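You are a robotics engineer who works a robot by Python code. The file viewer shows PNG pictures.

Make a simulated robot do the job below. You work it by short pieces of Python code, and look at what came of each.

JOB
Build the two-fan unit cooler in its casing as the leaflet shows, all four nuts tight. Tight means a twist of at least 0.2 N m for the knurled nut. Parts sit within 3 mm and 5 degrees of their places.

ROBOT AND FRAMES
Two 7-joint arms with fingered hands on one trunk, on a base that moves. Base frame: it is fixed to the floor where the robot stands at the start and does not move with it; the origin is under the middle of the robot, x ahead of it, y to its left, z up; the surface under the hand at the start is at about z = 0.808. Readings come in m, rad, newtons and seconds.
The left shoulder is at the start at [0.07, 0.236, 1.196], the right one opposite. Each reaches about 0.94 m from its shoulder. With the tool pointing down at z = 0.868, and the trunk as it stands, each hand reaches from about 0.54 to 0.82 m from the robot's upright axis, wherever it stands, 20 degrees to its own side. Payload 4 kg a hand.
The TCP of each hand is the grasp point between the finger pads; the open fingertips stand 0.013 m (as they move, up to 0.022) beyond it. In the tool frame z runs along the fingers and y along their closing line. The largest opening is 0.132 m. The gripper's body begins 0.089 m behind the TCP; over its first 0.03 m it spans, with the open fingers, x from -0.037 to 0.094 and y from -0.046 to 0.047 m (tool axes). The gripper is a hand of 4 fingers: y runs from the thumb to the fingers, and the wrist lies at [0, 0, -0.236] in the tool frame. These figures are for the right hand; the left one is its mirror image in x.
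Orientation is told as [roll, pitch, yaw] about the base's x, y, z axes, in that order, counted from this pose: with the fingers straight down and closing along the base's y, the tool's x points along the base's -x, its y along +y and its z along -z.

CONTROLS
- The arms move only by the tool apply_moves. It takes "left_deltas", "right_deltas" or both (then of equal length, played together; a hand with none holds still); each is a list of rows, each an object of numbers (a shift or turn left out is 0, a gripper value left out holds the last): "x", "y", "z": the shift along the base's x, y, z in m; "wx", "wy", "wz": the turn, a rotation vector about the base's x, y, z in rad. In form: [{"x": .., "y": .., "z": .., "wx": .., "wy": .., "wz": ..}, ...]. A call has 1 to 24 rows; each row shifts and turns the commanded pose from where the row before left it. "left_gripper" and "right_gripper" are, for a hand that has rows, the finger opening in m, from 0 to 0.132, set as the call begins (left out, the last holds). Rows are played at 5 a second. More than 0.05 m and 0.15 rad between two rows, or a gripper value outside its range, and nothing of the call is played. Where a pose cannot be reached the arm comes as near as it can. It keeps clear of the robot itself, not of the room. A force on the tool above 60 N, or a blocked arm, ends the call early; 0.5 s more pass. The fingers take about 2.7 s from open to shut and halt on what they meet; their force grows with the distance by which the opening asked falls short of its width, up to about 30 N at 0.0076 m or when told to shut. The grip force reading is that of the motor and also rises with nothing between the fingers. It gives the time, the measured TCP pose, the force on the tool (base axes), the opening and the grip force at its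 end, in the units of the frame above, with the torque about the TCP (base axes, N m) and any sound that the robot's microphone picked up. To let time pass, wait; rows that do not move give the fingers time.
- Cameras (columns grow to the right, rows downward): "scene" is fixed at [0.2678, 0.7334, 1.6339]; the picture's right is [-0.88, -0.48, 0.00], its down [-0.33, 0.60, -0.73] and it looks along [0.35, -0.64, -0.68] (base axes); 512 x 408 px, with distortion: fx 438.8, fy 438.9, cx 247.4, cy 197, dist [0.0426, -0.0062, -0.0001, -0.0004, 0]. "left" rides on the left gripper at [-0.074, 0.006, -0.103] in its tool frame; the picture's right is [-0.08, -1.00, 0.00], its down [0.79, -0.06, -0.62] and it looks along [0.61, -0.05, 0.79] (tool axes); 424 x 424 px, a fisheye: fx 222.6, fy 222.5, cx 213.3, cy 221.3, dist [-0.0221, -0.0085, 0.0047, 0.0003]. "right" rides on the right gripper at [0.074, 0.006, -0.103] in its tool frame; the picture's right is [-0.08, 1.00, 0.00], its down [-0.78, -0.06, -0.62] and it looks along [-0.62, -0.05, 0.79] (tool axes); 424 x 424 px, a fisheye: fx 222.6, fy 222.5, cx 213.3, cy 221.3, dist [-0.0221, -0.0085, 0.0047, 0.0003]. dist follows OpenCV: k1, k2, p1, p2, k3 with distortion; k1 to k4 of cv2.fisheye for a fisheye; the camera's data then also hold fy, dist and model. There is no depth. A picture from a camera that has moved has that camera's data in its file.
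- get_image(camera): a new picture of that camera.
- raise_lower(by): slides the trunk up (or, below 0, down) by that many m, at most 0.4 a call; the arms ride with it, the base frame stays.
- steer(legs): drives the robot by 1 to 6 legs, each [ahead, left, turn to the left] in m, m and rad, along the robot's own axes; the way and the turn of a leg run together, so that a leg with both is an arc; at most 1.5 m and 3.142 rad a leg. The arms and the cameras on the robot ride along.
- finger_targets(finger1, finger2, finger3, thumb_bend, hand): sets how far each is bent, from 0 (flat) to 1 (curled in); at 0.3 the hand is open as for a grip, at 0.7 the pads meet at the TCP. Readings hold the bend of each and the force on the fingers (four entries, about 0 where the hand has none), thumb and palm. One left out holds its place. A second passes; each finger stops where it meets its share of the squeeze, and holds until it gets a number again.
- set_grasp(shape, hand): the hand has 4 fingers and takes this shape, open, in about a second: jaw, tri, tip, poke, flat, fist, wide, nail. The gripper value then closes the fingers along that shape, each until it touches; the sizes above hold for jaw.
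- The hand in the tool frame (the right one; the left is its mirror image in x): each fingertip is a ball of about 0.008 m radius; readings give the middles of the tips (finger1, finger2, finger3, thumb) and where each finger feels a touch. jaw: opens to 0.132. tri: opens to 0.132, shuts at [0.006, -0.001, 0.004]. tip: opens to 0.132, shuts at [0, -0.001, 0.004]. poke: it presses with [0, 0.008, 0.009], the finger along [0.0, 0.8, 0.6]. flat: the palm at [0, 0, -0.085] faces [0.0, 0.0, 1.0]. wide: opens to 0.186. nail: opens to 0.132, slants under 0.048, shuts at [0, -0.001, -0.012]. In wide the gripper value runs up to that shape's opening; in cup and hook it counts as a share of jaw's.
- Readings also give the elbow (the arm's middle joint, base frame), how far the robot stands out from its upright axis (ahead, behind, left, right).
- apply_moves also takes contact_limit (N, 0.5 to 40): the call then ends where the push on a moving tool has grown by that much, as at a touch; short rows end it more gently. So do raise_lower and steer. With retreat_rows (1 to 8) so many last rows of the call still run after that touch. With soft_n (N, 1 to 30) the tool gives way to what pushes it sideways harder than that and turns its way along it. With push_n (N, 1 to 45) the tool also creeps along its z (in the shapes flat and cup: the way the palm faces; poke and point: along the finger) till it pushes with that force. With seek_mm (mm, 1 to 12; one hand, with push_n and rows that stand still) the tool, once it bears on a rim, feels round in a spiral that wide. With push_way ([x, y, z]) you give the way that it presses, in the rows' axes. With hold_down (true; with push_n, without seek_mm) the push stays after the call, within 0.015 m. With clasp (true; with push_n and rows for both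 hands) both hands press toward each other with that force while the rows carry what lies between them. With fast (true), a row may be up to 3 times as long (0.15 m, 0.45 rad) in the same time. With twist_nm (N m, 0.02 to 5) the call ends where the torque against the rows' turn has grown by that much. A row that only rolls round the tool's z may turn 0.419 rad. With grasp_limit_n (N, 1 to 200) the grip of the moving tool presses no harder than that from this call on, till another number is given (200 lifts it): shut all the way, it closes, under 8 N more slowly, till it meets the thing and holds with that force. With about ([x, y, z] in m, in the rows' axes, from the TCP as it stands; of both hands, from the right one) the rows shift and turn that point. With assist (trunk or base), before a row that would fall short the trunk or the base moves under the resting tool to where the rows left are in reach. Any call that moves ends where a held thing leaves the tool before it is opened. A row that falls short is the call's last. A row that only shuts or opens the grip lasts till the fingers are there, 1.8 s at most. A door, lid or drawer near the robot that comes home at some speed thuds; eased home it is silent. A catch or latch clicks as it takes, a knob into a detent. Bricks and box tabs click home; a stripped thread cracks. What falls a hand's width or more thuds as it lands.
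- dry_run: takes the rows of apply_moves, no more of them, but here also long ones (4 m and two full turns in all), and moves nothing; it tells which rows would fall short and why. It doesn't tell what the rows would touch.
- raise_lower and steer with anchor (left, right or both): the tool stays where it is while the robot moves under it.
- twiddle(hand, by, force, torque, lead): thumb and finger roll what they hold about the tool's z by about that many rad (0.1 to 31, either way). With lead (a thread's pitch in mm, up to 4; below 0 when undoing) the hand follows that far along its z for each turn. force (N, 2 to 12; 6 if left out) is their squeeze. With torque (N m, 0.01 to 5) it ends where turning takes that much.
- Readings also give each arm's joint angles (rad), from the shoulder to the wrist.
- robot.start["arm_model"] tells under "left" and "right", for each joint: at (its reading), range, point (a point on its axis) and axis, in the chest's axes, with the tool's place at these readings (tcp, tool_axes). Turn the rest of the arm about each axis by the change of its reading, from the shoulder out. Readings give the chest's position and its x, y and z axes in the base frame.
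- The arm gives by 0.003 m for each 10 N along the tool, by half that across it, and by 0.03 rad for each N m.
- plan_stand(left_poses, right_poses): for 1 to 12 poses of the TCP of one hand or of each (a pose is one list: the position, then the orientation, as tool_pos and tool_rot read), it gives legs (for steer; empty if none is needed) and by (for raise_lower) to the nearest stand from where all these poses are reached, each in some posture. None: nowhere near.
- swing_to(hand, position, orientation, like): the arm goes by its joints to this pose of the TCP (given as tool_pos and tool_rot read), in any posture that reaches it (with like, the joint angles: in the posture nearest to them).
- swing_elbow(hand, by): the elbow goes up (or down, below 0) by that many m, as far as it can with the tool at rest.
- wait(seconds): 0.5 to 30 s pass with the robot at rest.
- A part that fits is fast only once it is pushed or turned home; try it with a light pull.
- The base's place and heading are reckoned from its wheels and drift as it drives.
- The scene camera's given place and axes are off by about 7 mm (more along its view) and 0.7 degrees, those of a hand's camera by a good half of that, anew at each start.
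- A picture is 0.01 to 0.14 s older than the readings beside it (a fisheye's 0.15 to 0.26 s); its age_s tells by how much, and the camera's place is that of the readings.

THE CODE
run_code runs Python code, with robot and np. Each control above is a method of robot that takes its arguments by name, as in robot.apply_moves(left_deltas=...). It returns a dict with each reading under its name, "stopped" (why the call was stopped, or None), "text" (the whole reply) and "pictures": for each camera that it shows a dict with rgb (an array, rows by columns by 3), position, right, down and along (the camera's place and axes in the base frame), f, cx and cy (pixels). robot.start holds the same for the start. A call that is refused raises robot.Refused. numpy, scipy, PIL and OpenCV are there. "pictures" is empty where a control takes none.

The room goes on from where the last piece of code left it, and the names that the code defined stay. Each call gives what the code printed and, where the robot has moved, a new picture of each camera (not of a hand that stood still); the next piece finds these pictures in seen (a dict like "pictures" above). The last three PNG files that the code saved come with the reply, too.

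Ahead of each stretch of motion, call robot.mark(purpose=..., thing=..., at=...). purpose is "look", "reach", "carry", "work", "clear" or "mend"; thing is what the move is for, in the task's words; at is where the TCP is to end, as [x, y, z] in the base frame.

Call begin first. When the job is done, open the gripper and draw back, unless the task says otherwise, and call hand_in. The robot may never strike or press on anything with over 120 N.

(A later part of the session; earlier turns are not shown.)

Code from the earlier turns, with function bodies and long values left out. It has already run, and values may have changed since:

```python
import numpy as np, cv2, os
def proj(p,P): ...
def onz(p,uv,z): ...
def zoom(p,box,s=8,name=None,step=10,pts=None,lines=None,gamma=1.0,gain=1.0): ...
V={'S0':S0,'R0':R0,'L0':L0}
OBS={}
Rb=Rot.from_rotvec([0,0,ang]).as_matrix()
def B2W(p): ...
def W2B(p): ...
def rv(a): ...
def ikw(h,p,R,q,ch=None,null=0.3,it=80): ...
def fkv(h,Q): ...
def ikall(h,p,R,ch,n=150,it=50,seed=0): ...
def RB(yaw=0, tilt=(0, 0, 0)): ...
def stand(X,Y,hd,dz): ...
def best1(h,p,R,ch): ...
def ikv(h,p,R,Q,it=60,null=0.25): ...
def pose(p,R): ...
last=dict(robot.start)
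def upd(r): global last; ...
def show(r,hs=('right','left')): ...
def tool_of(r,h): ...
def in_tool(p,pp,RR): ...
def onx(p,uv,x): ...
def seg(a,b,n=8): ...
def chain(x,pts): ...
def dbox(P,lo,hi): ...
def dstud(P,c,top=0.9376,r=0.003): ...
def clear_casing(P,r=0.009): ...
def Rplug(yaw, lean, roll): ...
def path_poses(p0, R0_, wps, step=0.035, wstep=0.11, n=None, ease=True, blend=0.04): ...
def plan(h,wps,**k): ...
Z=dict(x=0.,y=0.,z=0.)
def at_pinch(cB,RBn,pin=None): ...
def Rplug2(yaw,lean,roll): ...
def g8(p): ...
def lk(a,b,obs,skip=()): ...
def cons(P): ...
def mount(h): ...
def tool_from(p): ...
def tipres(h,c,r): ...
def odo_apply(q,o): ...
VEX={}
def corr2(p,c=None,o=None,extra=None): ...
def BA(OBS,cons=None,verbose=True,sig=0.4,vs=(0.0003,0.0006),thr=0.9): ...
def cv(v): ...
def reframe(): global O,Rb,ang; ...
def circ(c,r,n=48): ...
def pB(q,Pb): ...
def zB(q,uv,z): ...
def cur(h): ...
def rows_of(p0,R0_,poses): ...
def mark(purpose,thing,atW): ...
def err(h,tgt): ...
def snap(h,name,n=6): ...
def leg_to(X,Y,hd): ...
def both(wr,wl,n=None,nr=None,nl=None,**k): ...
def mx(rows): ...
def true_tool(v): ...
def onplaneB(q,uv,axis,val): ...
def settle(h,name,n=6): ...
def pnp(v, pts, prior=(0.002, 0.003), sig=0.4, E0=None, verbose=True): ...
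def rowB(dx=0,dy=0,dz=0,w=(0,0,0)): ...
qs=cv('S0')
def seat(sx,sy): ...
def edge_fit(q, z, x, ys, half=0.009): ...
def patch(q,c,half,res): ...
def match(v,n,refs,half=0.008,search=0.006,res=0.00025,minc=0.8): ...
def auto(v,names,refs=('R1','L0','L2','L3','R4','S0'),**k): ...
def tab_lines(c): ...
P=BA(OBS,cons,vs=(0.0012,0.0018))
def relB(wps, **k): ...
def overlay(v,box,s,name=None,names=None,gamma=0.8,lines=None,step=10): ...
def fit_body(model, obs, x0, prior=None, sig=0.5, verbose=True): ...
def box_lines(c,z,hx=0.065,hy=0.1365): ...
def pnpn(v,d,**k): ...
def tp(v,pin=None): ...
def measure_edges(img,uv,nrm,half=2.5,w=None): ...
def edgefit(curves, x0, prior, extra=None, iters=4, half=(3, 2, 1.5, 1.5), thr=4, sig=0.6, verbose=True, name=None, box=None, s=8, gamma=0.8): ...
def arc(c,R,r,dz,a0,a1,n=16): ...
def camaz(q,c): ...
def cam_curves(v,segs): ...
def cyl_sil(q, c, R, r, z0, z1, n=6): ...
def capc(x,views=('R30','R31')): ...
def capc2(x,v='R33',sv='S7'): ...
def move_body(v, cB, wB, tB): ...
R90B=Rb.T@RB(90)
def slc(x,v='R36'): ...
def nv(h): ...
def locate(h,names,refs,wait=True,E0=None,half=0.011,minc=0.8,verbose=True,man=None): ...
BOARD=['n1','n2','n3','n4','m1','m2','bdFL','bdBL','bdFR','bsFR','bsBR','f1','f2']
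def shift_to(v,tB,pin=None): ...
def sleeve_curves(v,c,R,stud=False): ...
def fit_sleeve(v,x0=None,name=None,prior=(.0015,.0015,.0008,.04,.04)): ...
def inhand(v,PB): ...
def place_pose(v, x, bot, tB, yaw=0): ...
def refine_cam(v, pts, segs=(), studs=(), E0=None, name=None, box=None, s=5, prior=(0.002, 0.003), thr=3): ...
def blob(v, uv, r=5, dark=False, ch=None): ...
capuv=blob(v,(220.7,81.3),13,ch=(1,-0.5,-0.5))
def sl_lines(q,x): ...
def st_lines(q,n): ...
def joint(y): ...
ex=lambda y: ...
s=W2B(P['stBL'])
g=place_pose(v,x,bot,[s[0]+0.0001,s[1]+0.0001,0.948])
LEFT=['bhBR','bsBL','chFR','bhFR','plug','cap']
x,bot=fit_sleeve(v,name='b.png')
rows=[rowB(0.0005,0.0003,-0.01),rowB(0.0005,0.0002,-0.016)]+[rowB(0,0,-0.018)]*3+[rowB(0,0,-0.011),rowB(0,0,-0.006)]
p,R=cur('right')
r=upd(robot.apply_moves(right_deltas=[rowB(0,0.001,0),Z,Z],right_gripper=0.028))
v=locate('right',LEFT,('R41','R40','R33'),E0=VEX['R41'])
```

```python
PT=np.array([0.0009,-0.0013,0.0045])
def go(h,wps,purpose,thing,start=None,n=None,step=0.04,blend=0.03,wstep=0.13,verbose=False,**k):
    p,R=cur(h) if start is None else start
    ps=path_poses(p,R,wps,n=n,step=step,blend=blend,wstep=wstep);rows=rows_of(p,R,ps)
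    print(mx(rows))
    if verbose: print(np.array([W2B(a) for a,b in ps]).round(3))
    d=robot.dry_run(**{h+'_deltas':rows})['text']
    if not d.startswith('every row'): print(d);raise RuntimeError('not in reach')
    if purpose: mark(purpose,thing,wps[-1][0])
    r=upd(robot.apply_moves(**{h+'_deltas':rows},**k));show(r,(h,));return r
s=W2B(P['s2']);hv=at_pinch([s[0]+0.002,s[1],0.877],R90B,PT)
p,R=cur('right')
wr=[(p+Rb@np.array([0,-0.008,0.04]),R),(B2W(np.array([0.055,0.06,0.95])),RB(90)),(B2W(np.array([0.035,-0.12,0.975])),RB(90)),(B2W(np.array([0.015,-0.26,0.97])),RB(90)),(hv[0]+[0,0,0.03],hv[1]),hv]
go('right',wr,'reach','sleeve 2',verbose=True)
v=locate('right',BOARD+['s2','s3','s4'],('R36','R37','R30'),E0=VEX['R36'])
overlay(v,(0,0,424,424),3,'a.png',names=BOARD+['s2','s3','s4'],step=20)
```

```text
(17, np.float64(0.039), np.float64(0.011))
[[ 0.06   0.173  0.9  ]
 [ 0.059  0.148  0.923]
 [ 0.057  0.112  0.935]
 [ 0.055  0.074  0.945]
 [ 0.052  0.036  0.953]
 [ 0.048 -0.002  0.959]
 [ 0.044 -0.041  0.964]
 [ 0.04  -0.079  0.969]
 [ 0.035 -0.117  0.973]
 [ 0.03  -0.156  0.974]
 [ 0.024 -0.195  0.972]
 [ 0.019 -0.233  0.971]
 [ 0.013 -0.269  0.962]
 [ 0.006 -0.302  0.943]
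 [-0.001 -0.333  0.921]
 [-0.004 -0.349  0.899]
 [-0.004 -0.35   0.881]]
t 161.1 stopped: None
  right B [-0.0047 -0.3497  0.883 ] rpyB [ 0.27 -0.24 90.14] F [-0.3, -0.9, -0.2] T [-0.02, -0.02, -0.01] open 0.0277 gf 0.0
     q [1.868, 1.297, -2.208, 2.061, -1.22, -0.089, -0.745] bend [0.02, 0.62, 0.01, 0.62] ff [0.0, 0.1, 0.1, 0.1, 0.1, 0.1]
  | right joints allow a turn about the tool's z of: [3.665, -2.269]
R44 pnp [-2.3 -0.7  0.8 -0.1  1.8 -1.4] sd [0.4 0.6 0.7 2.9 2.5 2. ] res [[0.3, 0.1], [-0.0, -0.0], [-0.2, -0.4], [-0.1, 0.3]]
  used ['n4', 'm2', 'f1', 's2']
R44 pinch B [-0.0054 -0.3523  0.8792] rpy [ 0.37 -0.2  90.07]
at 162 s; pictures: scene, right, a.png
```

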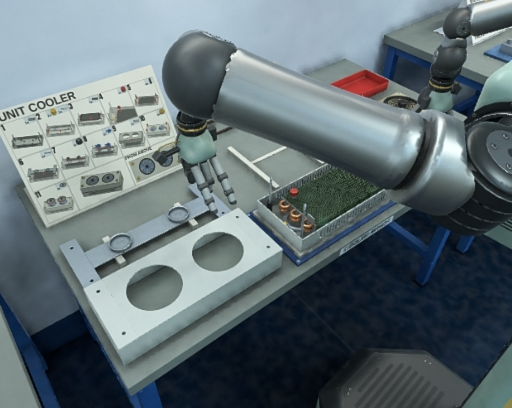

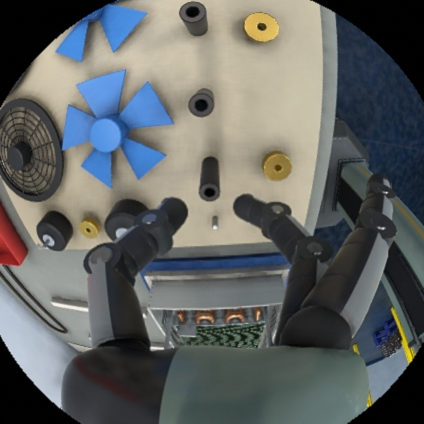

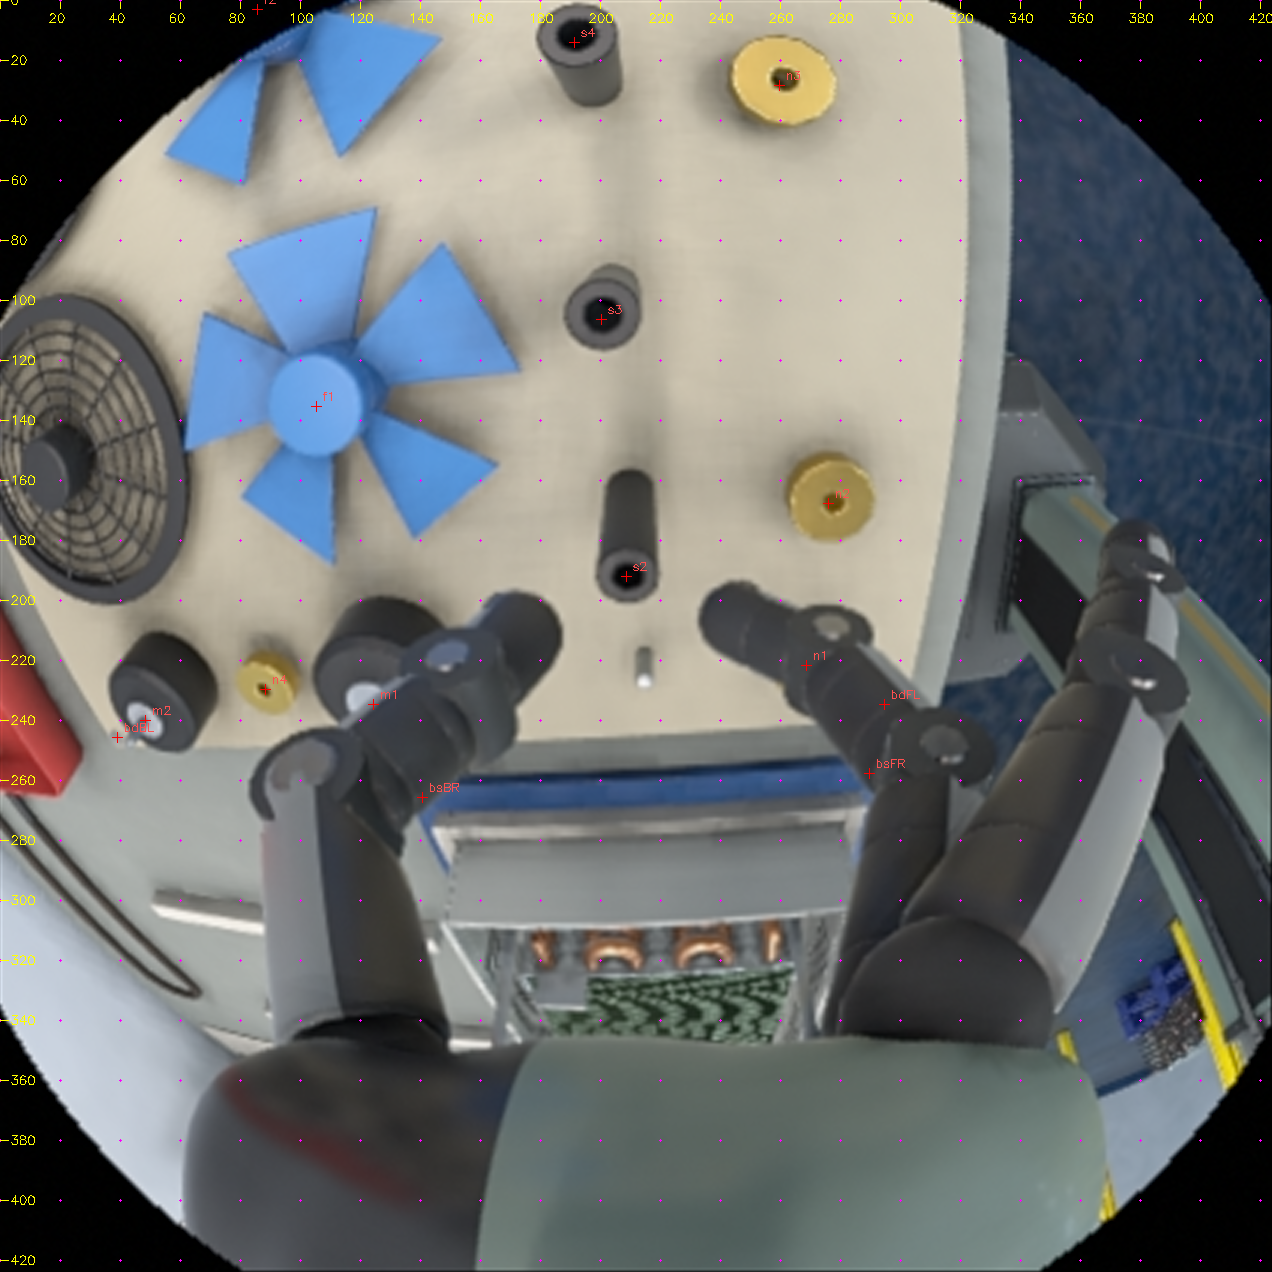

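```python
def holes(v,names,rad=0.0036,k=1.55):
    q=cv(v);o={}
    for n in names:
        d=np.linalg.norm(P[n]-q['position']);u=proj(q,P[n])[0]
        if not(9<u[0]<414 and 9<u[1]<414): continue
        try: o[n]=blob(v,u,max(3.5,222*rad/d*k),True)
        except Exception as e: pass
    return o
def reloc(v,hn,keep=()):
    for it in range(2):
        o={n:OBS[v][n] for n in keep if n in OBS[v]};o.update(holes(v,hn));pnpn(v,o,E0=VEX['R36'],verbose=it==1)
    return tp(v)
reloc(v,['s2','s3','s4','n2','n3','n4'],keep=('m2','f1'))
sB=np.array([-0.0051,-0.3504,0.8490])
g=at_pinch(sB,R90B,PT)
go('right',[g],'reach','sleeve 2',start=true_tool(v),n=3)
v=locate('right',BOARD+['s2','s3','s4'],(v,'R36','R37'),E0=VEX[v],verbose=False)
reloc(v,['s2','s3','n2','n4'],keep=('m2','f1'))
d=shift_to(v,sB);print(d)
if np.abs(d).max()<0.003:
    r=upd(robot.apply_moves(right_deltas=[rowB(*d),Z,Z,Z,Z,Z],right_gripper=0.0,grasp_limit_n=10));show(r,('right',))
    v=locate('right',BOARD+['s3'],(v,'R36'),E0=VEX[v],wait=False,verbose=False)
    reloc(v,['s3','n2','n4'],keep=('m2','f1'));print(last['right_fingertips'])
    x,bot=fit_sleeve(v,name='a.png')
```

```text
R44 pnp [-1.8 -0.1 -1.3  0.4 -1.7 -2.4] sd [0.3 0.4 0.3 2.6 1.8 1.3] res [[-0.4, 0.1], [-0.6, -1.1], [0.2, -0.1], [0.1, 0.0], [-0.1, 0.2], [0.1, 0.2], [-0.2, 0.3], [0.4, 0.1]]
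R44 pinch B [-0.0048 -0.3513  0.8773] rpy [ 0.2  -0.31 90.01]
(3, np.float64(0.0138), np.float64(0.003))
t 162.7 stopped: None
  right B [-0.0045 -0.3491  0.8539] rpyB [-0.09  0.07 90.11] F [-0.5, 0.2, 0.0] T [-0.03, -0.03, 0.02] open 0.0277 gf 0.1
     q [1.737, 1.278, -2.161, 2.026, -1.157, -0.147, -0.763] bend [0.02, 0.62, 0.01, 0.62] ff [0.0, 0.0, 0.0, 0.1, 0.0, 0.1]
  | right joints allow a turn about the tool's z of: [3.665, -2.269]
  used ['n2', 'n3', 'n4', 'm2', 'f1', 's2', 's3']
R45 pinch B [-0.0056 -0.3499  0.8484] rpy [-0.15 -0.04 89.96]
R45 pnp [-2.4  1.2 -1.  -0.2  0.9 -2.1] sd [0.3 0.3 0.4 2.6 1.9 1.5] res [[-0.1, 0.2], [-0.4, -0.8], [0.2, -0.2], [-0.1, 0.3], [-0.1, 0.3], [0.5, -0.1]]
R45 pinch B [-0.0057 -0.35    0.8487] rpy [-0.09  0.1  89.97]
[ 0.0006 -0.0004  0.0003]
t 165.5 stopped: None
  right B [-0.0033 -0.3497  0.8538] rpyB [-0.15  0.04 90.12] F [0.3, -0.6, 0.3] T [-0.01, -0.01, -0.02] open 0.0088 gf 4.7
     q [1.738, 1.278, -2.161, 2.023, -1.157, -0.145, -0.764] bend [0.2, 0.66, 0.21, 0.68] ff [0.0, 4.2, 0.0, 0.0, 4.4, 0.0]
  | left_mean force: [0.21, -0.07, -0.13] | right_mean force: [-0.16, -0.37, 0.2] | right_touch: [-, [0.0019, 0.0081, 0.0058], -, [0.0025, -0.0058, 0.0044]] | right joints allow a turn about the tool's z of: [3.665, -2.269]
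  used ['n2', 'n4', 'm2', 'f1', 's3']
R46 pinch B [-0.0045 -0.3503  0.8488] rpy [-0.11  0.09 89.94]
R46 pnp [-2.3  1.4 -0.3 -0.2  1.1 -2.8] sd [0.3 0.4 0.5 2.6 1.9 1.5] res [[-0.2, 0.2], [-0.3, -0.9], [0.0, 0.3], [-0.1, 0.1], [0.5, -0.0]]
R46 pinch B [-0.0046 -0.3504  0.8489] rpy [-0.1   0.08 89.96]
[[0.0231, 0.0848, 0.0015], [-0.0003, 0.0139, 0.0051], [-0.0223, 0.0837, 0.0003], [0.0001, -0.0141, 0.0041]]
x [  -6.7 -350.7  856.6    9.7  -47.3] sd [0.1 0.5 0.7 6.1 3.6]
 per curve (n,mean,rms) [(10, 0.13, 0.16), (24, -0.14, 0.2), (16, -0.0, 0.12), (8, -0.02, 0.06), (8, -0.03, 0.13)]
top [-0.0067 -0.3507  0.8566] bottom [-0.0043 -0.3502  0.8073] tilt deg [ 0.56 -2.71] in tool: top [ 0.0012  0.0008 -0.0033] bot [ 0.0007 -0.0015  0.0461]
at 166 s; pictures: scene, right, a.png
```

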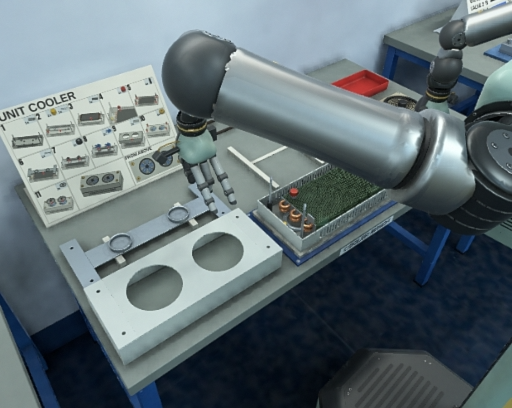

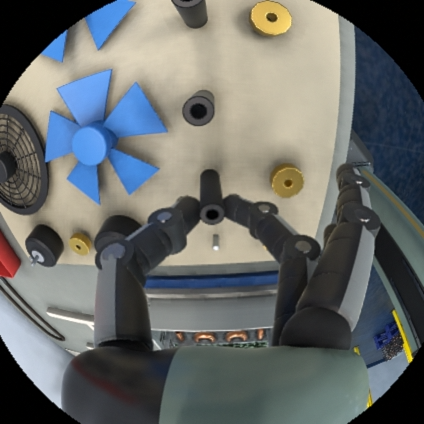

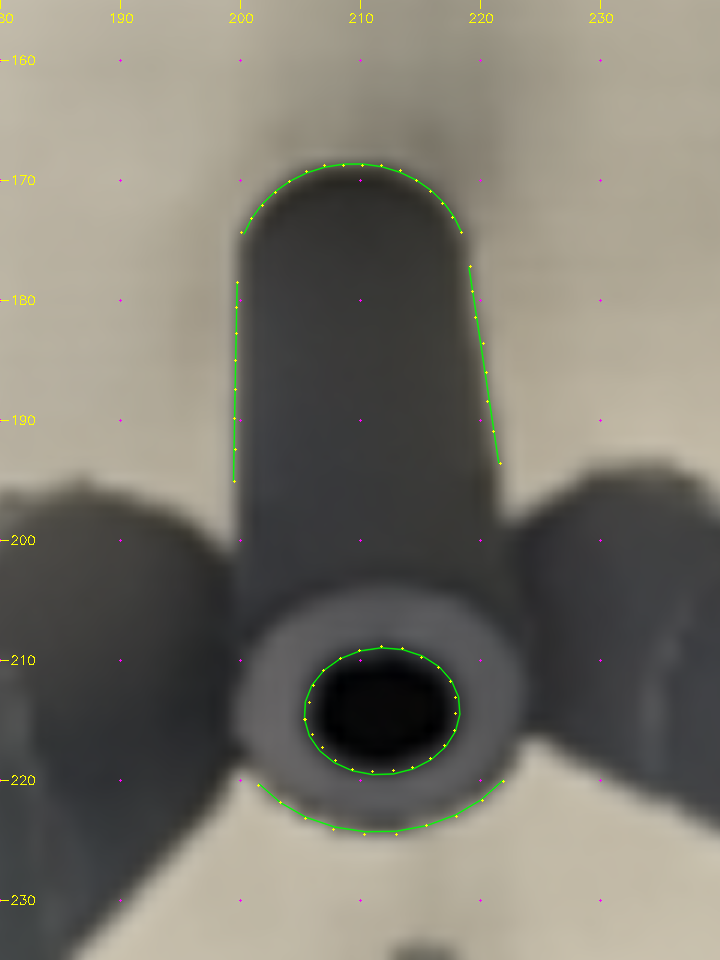

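```python
PT=np.array([0.0001,-0.0008,0.0045])
s=W2B(P['stFL']);hv=place_pose(v,x,bot,[s[0]-0.0025,s[1]-0.0005,0.9446+0.007])
p,R=true_tool(v);topT=inhand(v,x[:3]);botT=inhand(v,bot)
wr=[(p+[0,0,0.055],R),(B2W(np.array([0.005,-0.26,0.975])),R),(B2W(np.array([0.005,-0.12,0.99])),hv[1]),(hv[0]+Rb@np.array([0.008,-0.04,0.008]),hv[1]),hv]
mark('carry','sleeve 2',hv[0]-[0,0,0.12])
go('right',wr,None,None,start=(p,R),n=20,blend=0.025,verbose=True)
v=locate('right',LEFT+['bsFL','ccFR','chBR'],('R40','R41','L9','L12'),E0=VEX['R40'])
sv=nv('scene');snap('scene',sv);VEX[sv]=np.zeros(6)
overlay(v,(0,0,424,424),3.5,'a.png',step=20,names=[n for n in P if n[:2] in('bs','st','wB','wF','ch','cc','bh','bd','pl','ca')])
zoom(V[sv],(285,170,325,225),16,'b.png',step=5,gamma=0.8)
```

```text
(20, np.float64(0.0327), np.float64(0.011))
[[-0.006 -0.349  0.873]
 [-0.005 -0.345  0.903]
 [-0.003 -0.326  0.926]
 [ 0.    -0.299  0.946]
 [ 0.003 -0.273  0.965]
 [ 0.005 -0.244  0.976]
 [ 0.005 -0.212  0.98 ]
 [ 0.005 -0.179  0.984]
 [ 0.005 -0.147  0.987]
 [ 0.003 -0.114  0.99 ]
 [-0.004 -0.082  0.992]
 [-0.011 -0.051  0.994]
 [-0.018 -0.019  0.996]
 [-0.025  0.013  0.998]
 [-0.033  0.045  1.   ]
 [-0.04   0.077  1.002]
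 [-0.047  0.108  1.004]
 [-0.054  0.14   1.004]
 [-0.059  0.165  1.001]
 [-0.062  0.179  0.998]]
t 170.7 stopped: None
  right B [-0.0593  0.1816  0.9993] rpyB [ 2.6   0.43 89.91] F [-0.1, 0.4, 0.6] T [-0.01, -0.02, 0.0] open 0.0106 gf 4.4
     q [1.923, -0.178, -1.829, 1.63, -1.216, 0.368, 0.356] bend [0.21, 0.67, 0.21, 0.67] ff [0.0, 3.9, 0.1, 0.1, 4.0, 0.0]
  | right_touch: [-, [0.0016, 0.0076, 0.0047], -, [0.0025, -0.0069, 0.0039]] | right joints allow a turn about the tool's z of: [2.618, -2.618]
few points {'bhBR': (np.float64(47.0093171439116), np.float64(213.11465951070696)), 'bhFR': (np.float64(95.0542250119179), np.float64(205.8061493588128))}
at 171 s; pictures: scene, right, a.png, b.png
```

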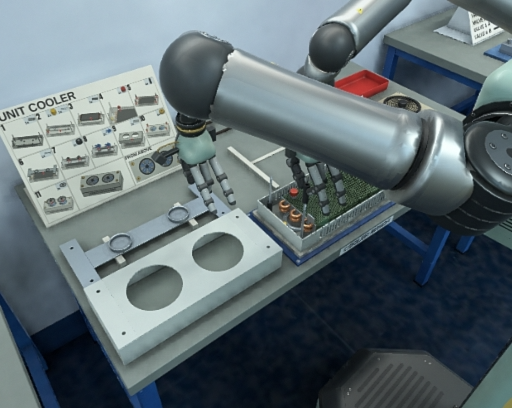

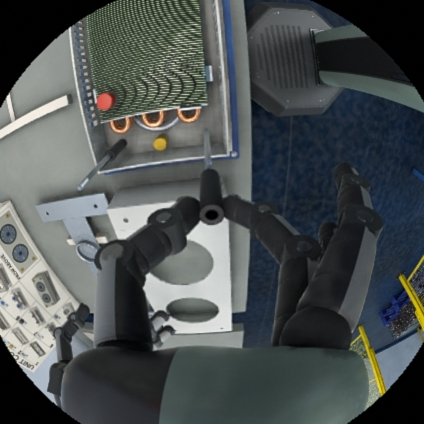

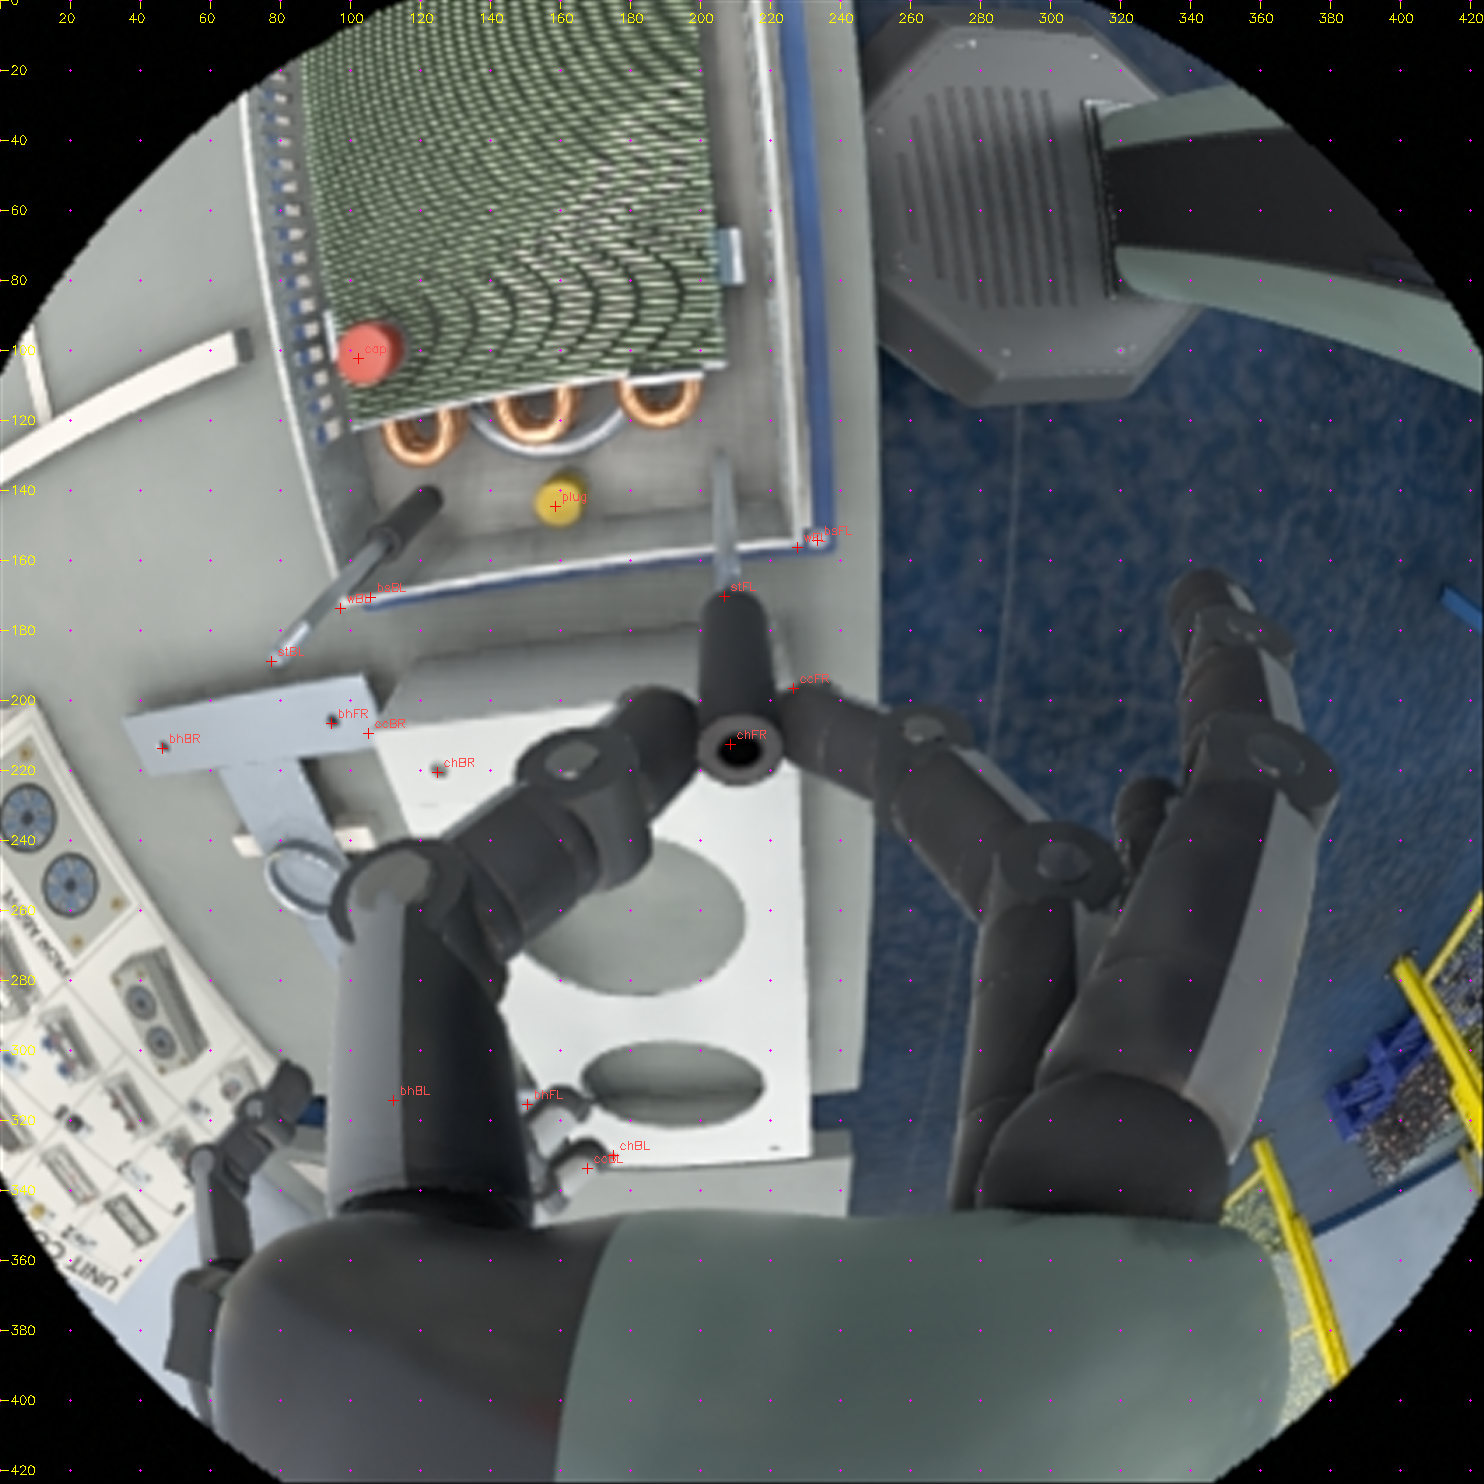

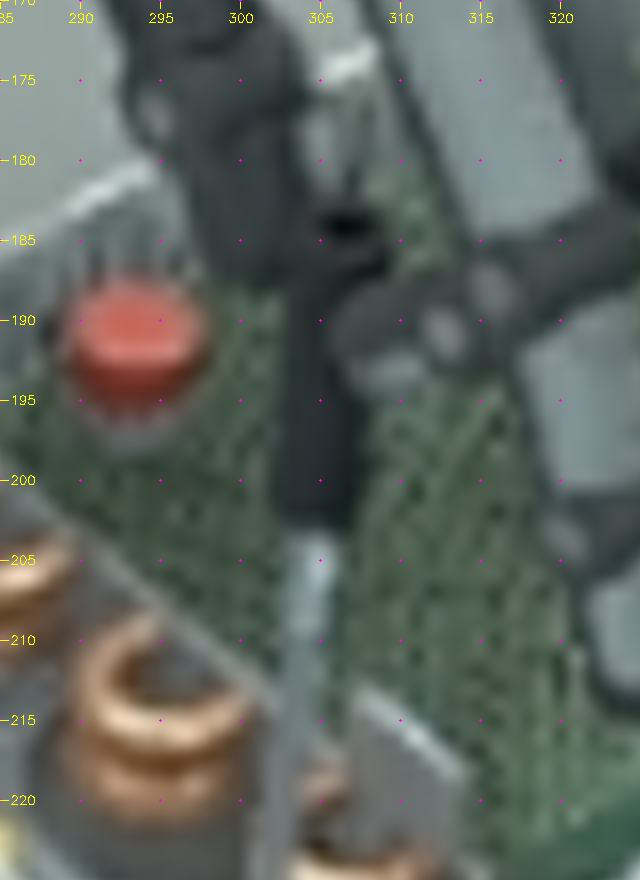

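```python
def sleeve_joint(v,pts,studs,sv=None,box=None,sbox=None,topT=None,botT=None,name='a.png',segs=()):
    X=np.array([P[n] for n in pts]);uv=np.array([pts[n] for n in pts],float);pr=np.array([.002]*3+[.003]*3)
    p,R=true_tool(v);top=W2B(p+R@topT);b=W2B(p+R@botT);ax=(top-b)/np.linalg.norm(top-b)
    def joint(y):
        VEX[v]=y[5:11];c=y[:3];Rs=rv([y[3],y[4],0]);q=cv(v)
        out=sleeve_curves(v,c,Rs)
        for n,z0,z1 in studs:
            s_=W2B(P[n]);s_[2]=0;out+=[(v,pB(q,l)) for l in cyl_sil(q,s_,np.eye(3),0.0032,z0,z1,8)]
        out+=[(v,pB(q,seg(a,b_,10))) for a,b_ in segs]
        if sv:
            az=camaz(qs,c)
            out+=[(sv,pB(qs,arc(c,Rs,0.0072,-0.0494,az-50,az+50,4)))]+[(sv,pB(qs,l)) for l in cyl_sil(qs,c,Rs,0.0072,-0.046,-0.028,4)]
        return out
    def ex(y):
        VEX[v]=y[5:11]
        return np.concatenate([((proj(corr2(V[v],extra=y[5:11]),X)-uv)/0.4).ravel(),y[5:11]/pr,(inhand(v,y[:3])-topT)/np.array([.001,.001,.0006])])
    bx={v:box}
    if sv: bx[sv]=sbox
    y=edgefit(joint,np.r_[top,-ax[1],ax[0],VEX[v]],np.r_[.005,.005,.005,.04,.04,pr*3],extra=ex,name=name,box=bx,s=9,thr=2.5,half=(2,2,1.5,1.5))
    VEX[v]=y[5:11];OBS[v]=dict(pts);x=y[:5];bot=x[:3]+rv([x[3],x[4],0])@[0,0,-0.0494];tp(v)
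    print(' pts',{n:(proj(cv(v),P[n])[0]-pts[n]).round(1).tolist() for n in pts})
    print('bottom',bot.round(4),'tilt',np.degrees(x[3:]).round(2),'in tool',inhand(v,x[:3]).round(4),inhand(v,bot).round(4))
    return x,bot
o=dict(bhBR=blob(v,(46.9,213.2),3.5,True),bhFR=blob(v,(95,205.8),4,True),chBR=blob(v,(125.2,220),4,True),bsFL=(233.3,153.7),plug=(159.5,143.7),stBL=(78.2,188.6),wFL=(227.8,156.2),ccBR=(106.3,208.9));print(o)
pnpn(v,o)
topT=np.array([0.0012,0.0008,-0.0038]);botT=np.array([0.0007,-0.0015,0.0456])
x,bot=sleeve_joint(v,o,[('stFL',0.86,0.925),('stBL',0.875,0.92)],sv,(180,130,245,235),(285,170,325,225),topT,botT)
print('offset',(W2B(P['stFL'])-bot).round(4))
```

```text
{'bhBR': (np.float64(46.96), np.float64(213.04)), 'bhFR': (np.float64(95.12), np.float64(205.77)), 'chBR': (np.float64(125.39), np.float64(219.97)), 'bsFL': (233.3, 153.7), 'plug': (159.5, 143.7), 'stBL': (78.2, 188.6), 'wFL': (227.8, 156.2), 'ccBR': (106.3, 208.9)}
R47 pnp [-1.6  0.5  0.3  2.3 -0.8 -0.6] sd [0.7 0.7 0.7 2.4 2.  1.7] res [[-0.0, 0.1], [-0.0, 0.1], [0.1, -0.1], [0.4, 0.1], [-0.4, 0.6], [0.2, -0.3], [0.1, -0.2], [-0.5, -0.1]]
x [ -60.5  180.2 1003.3    1.5   11.3   -0.8   -0.3   -0.2    3.9   -0.4    1. ] sd [0.3 0.5 0.6 6.  4.4 0.4 0.7 0.6 2.7 1.9 1.7]
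 per curve (n,mean,rms) [(10, 0.09, 0.12), (24, -0.14, 0.22), (16, -0.05, 0.28), (8, -0.39, 0.55), (8, 0.16, 0.24), (8, -0.15, 0.46), (8, -0.34, 0.51), (8, -0.17, 0.24), (7, 0.24, 0.34), (4, -0.14, 0.28), (4, -0.0, 0.54), (4, 0.44, 0.46)]
R47 pinch B [-0.0596  0.1815  0.9949] rpy [ 2.68  0.25 89.96]
 pts {'bhBR': [-0.1, 0.1], 'bhFR': [0.1, 0.0], 'chBR': [0.3, -0.0], 'bsFL': [0.8, 0.2], 'plug': [-0.0, 0.5], 'stBL': [0.6, -0.2], 'wFL': [0.7, -0.1], 'ccBR': [-0.3, -0.1]}
bottom [-0.0611  0.1803  0.9539] tilt [0.08 0.65] in tool [ 0.0014  0.0005 -0.0039] [ 0.0012 -0.0012  0.0455]
offset [ 0.0008 -0.0015 -0.0096]
at 171 s; pictures: a.png
```

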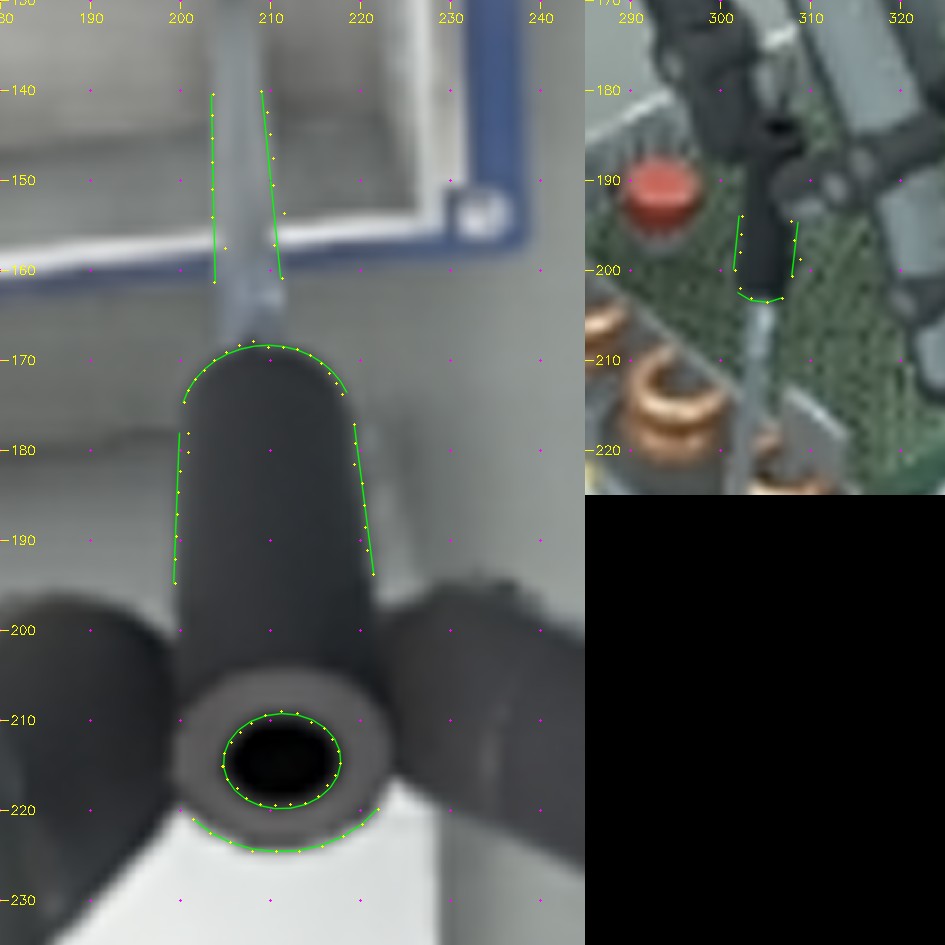

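```python
def thread(v,x,bot,stud):
    s=W2B(P[stud]);g=place_pose(v,x,bot,[s[0],s[1],0.948]);p,R=true_tool(v)
    rows=rows_of(p,R,path_poses(p,R,[g],n=2))+[rowB(0,0,-0.001)]+[rowB(0,0,-0.002)]*3+[rowB(0,0,-0.004)]*3
    r=upd(robot.apply_moves(right_deltas=rows,contact_limit=2.5));show(r,('right',));return r
r=thread(v,x,bot,'stFL')
v2=nv('right');snap('right',v2);VEX[v2]=VEX[v].copy()
x2,bot2=fit_sleeve(v2,name='b.png')
ok=r['stopped'] is None and np.abs(inhand(v2,bot2)-inhand(v,bot)).max()<0.0025
print(ok)
if ok:
    rows=[rowB(0,0,-0.008)]+[rowB(0,0,-0.013)]*6+[rowB(0,0,-0.008),rowB(0,0,-0.003)]
    r=upd(robot.apply_moves(right_deltas=rows));show(r,('right',))
    v=nv('right');snap('right',v);VEX[v]=VEX[v2].copy()
    zoom(V[v],(140,130,300,330),6,'a.png',gamma=0.7)
```

```text
t 173.3 stopped: None
  right B [-0.0611  0.1798  0.9719] rpyB [ 2.24  0.79 89.91] F [0.9, -0.4, 1.0] T [0.02, -0.01, -0.01] open 0.0106 gf 4.5
     q [1.88, -0.188, -1.866, 1.632, -1.197, 0.319, 0.363] bend [0.21, 0.67, 0.21, 0.67] ff [0.1, 3.9, 0.0, 0.0, 4.3, 0.1]
  | right_touch: [-, [0.0016, 0.0081, 0.0048], -, [0.0018, -0.0071, 0.0038]] | right joints allow a turn about the tool's z of: [2.618, -2.618]
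x [-62.4 178.8 974.8  15.3 -15.6] sd [0.1 0.6 0.8 7.  3.9]
 per curve (n,mean,rms) [(10, 0.17, 0.21), (24, -0.05, 0.2), (14, 0.01, 0.19), (8, -0.48, 0.51), (8, 0.23, 0.32)]
top [-0.0624  0.1788  0.9748] bottom [-0.0617  0.1796  0.9255] tilt deg [ 0.88 -0.9 ] in tool: top [ 0.0008  0.0006 -0.0028] bot [-0.0005 -0.0022  0.0465]
True
t 175.4 stopped: None
  right B [-0.0605  0.18    0.8779] rpyB [ 1.85  0.84 89.88] F [3.1, 0.5, 0.8] T [0.02, 0.0, 0.0] open 0.0099 gf 9.9
     q [1.705, -0.246, -2.009, 1.541, -1.107, 0.176, 0.326] bend [0.26, 0.68, 0.26, 0.67] ff [0.0, 7.5, 0.0, 0.1, 8.8, 0.1]
  | right_touch: [-, [0.0029, 0.0071, 0.0034], -, [0.0031, -0.0083, 0.004]] | right joints allow a turn about the tool's z of: [2.793, -1.745]
at 175 s; pictures: scene, right, b.png, a.png
```

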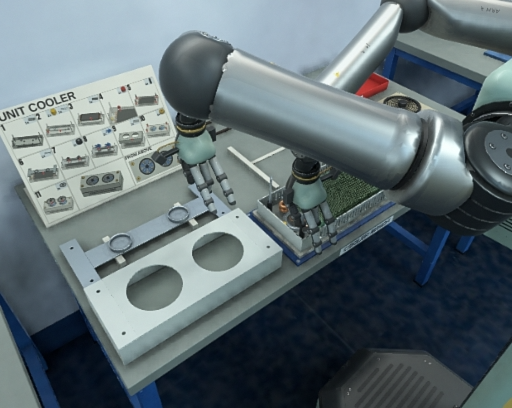

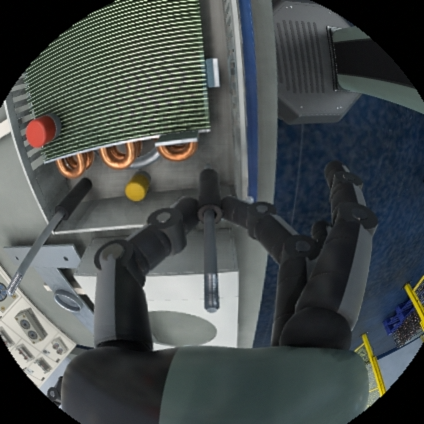

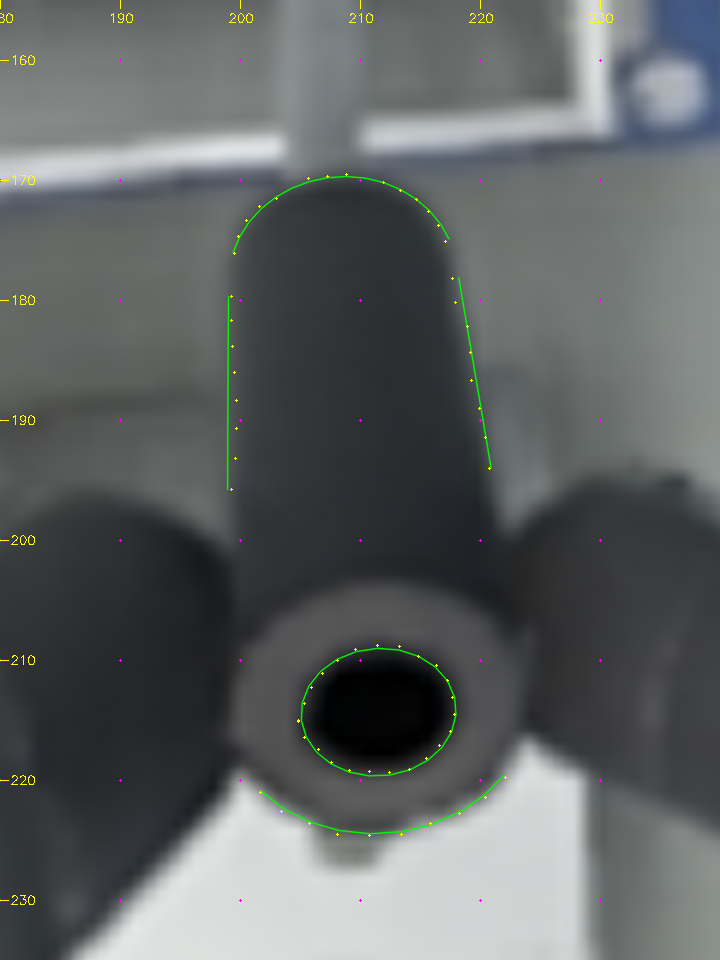

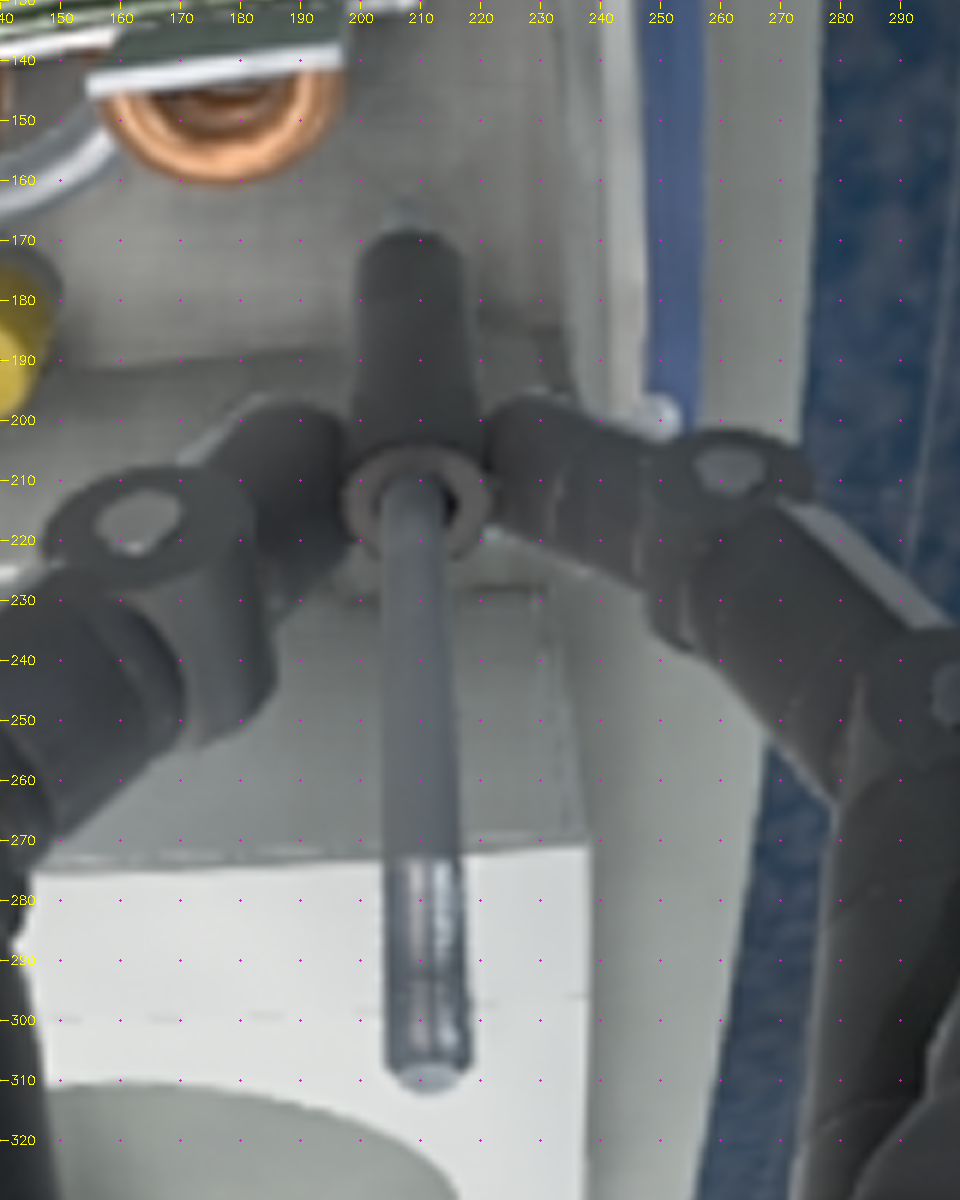

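```python
p,R=cur('right');mark('clear','sleeve 2',p+[0,0,0.04])
r=upd(robot.apply_moves(right_deltas=[Z,Z],right_gripper=0.028));show(r,('right',))
v=nv('right');snap('right',v);zoom(V[v],(140,130,300,330),4,'b.png',gamma=0.7)
s=W2B(P['s3']);hv=at_pinch([s[0]+0.002,s[1]+0.001,0.877],R90B,PT)
p,R=cur('right')
wr=[(p+Rb@np.array([0,-0.006,0.05]),R),(B2W(np.array([-0.035,0.07,0.955])),RB(90)),(B2W(np.array([0.015,-0.12,0.975])),RB(90)),(B2W(np.array([0.02,-0.26,0.965])),RB(90)),(hv[0]+[0,0,0.028],hv[1]),hv]
if last['right_opening']>0.022:
    go('right',wr,'reach','sleeve 3',n=20)
    v=locate('right',BOARD+['s3','s4'],('R44','R36','R30'),E0=VEX['R44'],verbose=False)
    reloc(v,['s3','s4','n3','n4'],keep=('m2','f1','f2'))
    overlay(v,(0,0,424,424),3,'a.png',names=BOARD+['s3','s4'],step=20)
```

```text
t 177.3 stopped: None
  right B [-0.0608  0.1787  0.8762] rpyB [ 1.89  0.88 89.93] F [-0.5, -0.8, -0.4] T [0.01, 0.0, -0.01] open 0.0279 gf 0.1
     q [1.703, -0.246, -2.011, 1.543, -1.107, 0.175, 0.328] bend [0.02, 0.62, 0.01, 0.62] ff [0.0, 0.0, 0.0, 0.0, 0.0, 0.0]
  | left_mean force: [-0.08, 0.01, -0.1] | right_mean force: [0.6, 0.26, 0.5] | right joints allow a turn about the tool's z of: [2.793, -1.745]
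(20, np.float64(0.0365), np.float64(0.012))
t 182.4 stopped: None
  right B [-0.0017 -0.4106  0.8813] rpyB [-0.1   0.   89.82] F [0.2, 0.3, -0.2] T [-0.02, 0.03, -0.01] open 0.0279 gf 0.0
     q [1.906, 1.415, -2.22, 1.965, -1.253, -0.075, -0.942] bend [0.02, 0.62, 0.01, 0.62] ff [0.1, 0.0, 0.1, 0.1, 0.0, 0.1]
  | right joints allow a turn about the tool's z of: [3.84, -2.094]
  used ['n1', 'n3', 'm1', 'm2', 'bdBL', 'f2', 's3']
R51 pinch B [-0.0042 -0.4094  0.8754] rpy [-0.15 -0.07 89.81]
R51 pnp [-2.8  2.2 -1.3  1.9 -1.5 -1.1] sd [0.3 0.4 0.5 2.5 2.1 1.4] res [[-0.3, -0.2], [0.0, 1.2], [0.2, -0.3], [-0.0, -0.2], [0.2, 0.0], [-0.3, 0.2]]
R51 pinch B [-0.0041 -0.4097  0.8756] rpy [-0.13 -0.15 89.78]
at 183 s; pictures: scene, right, b.png, a.png
```

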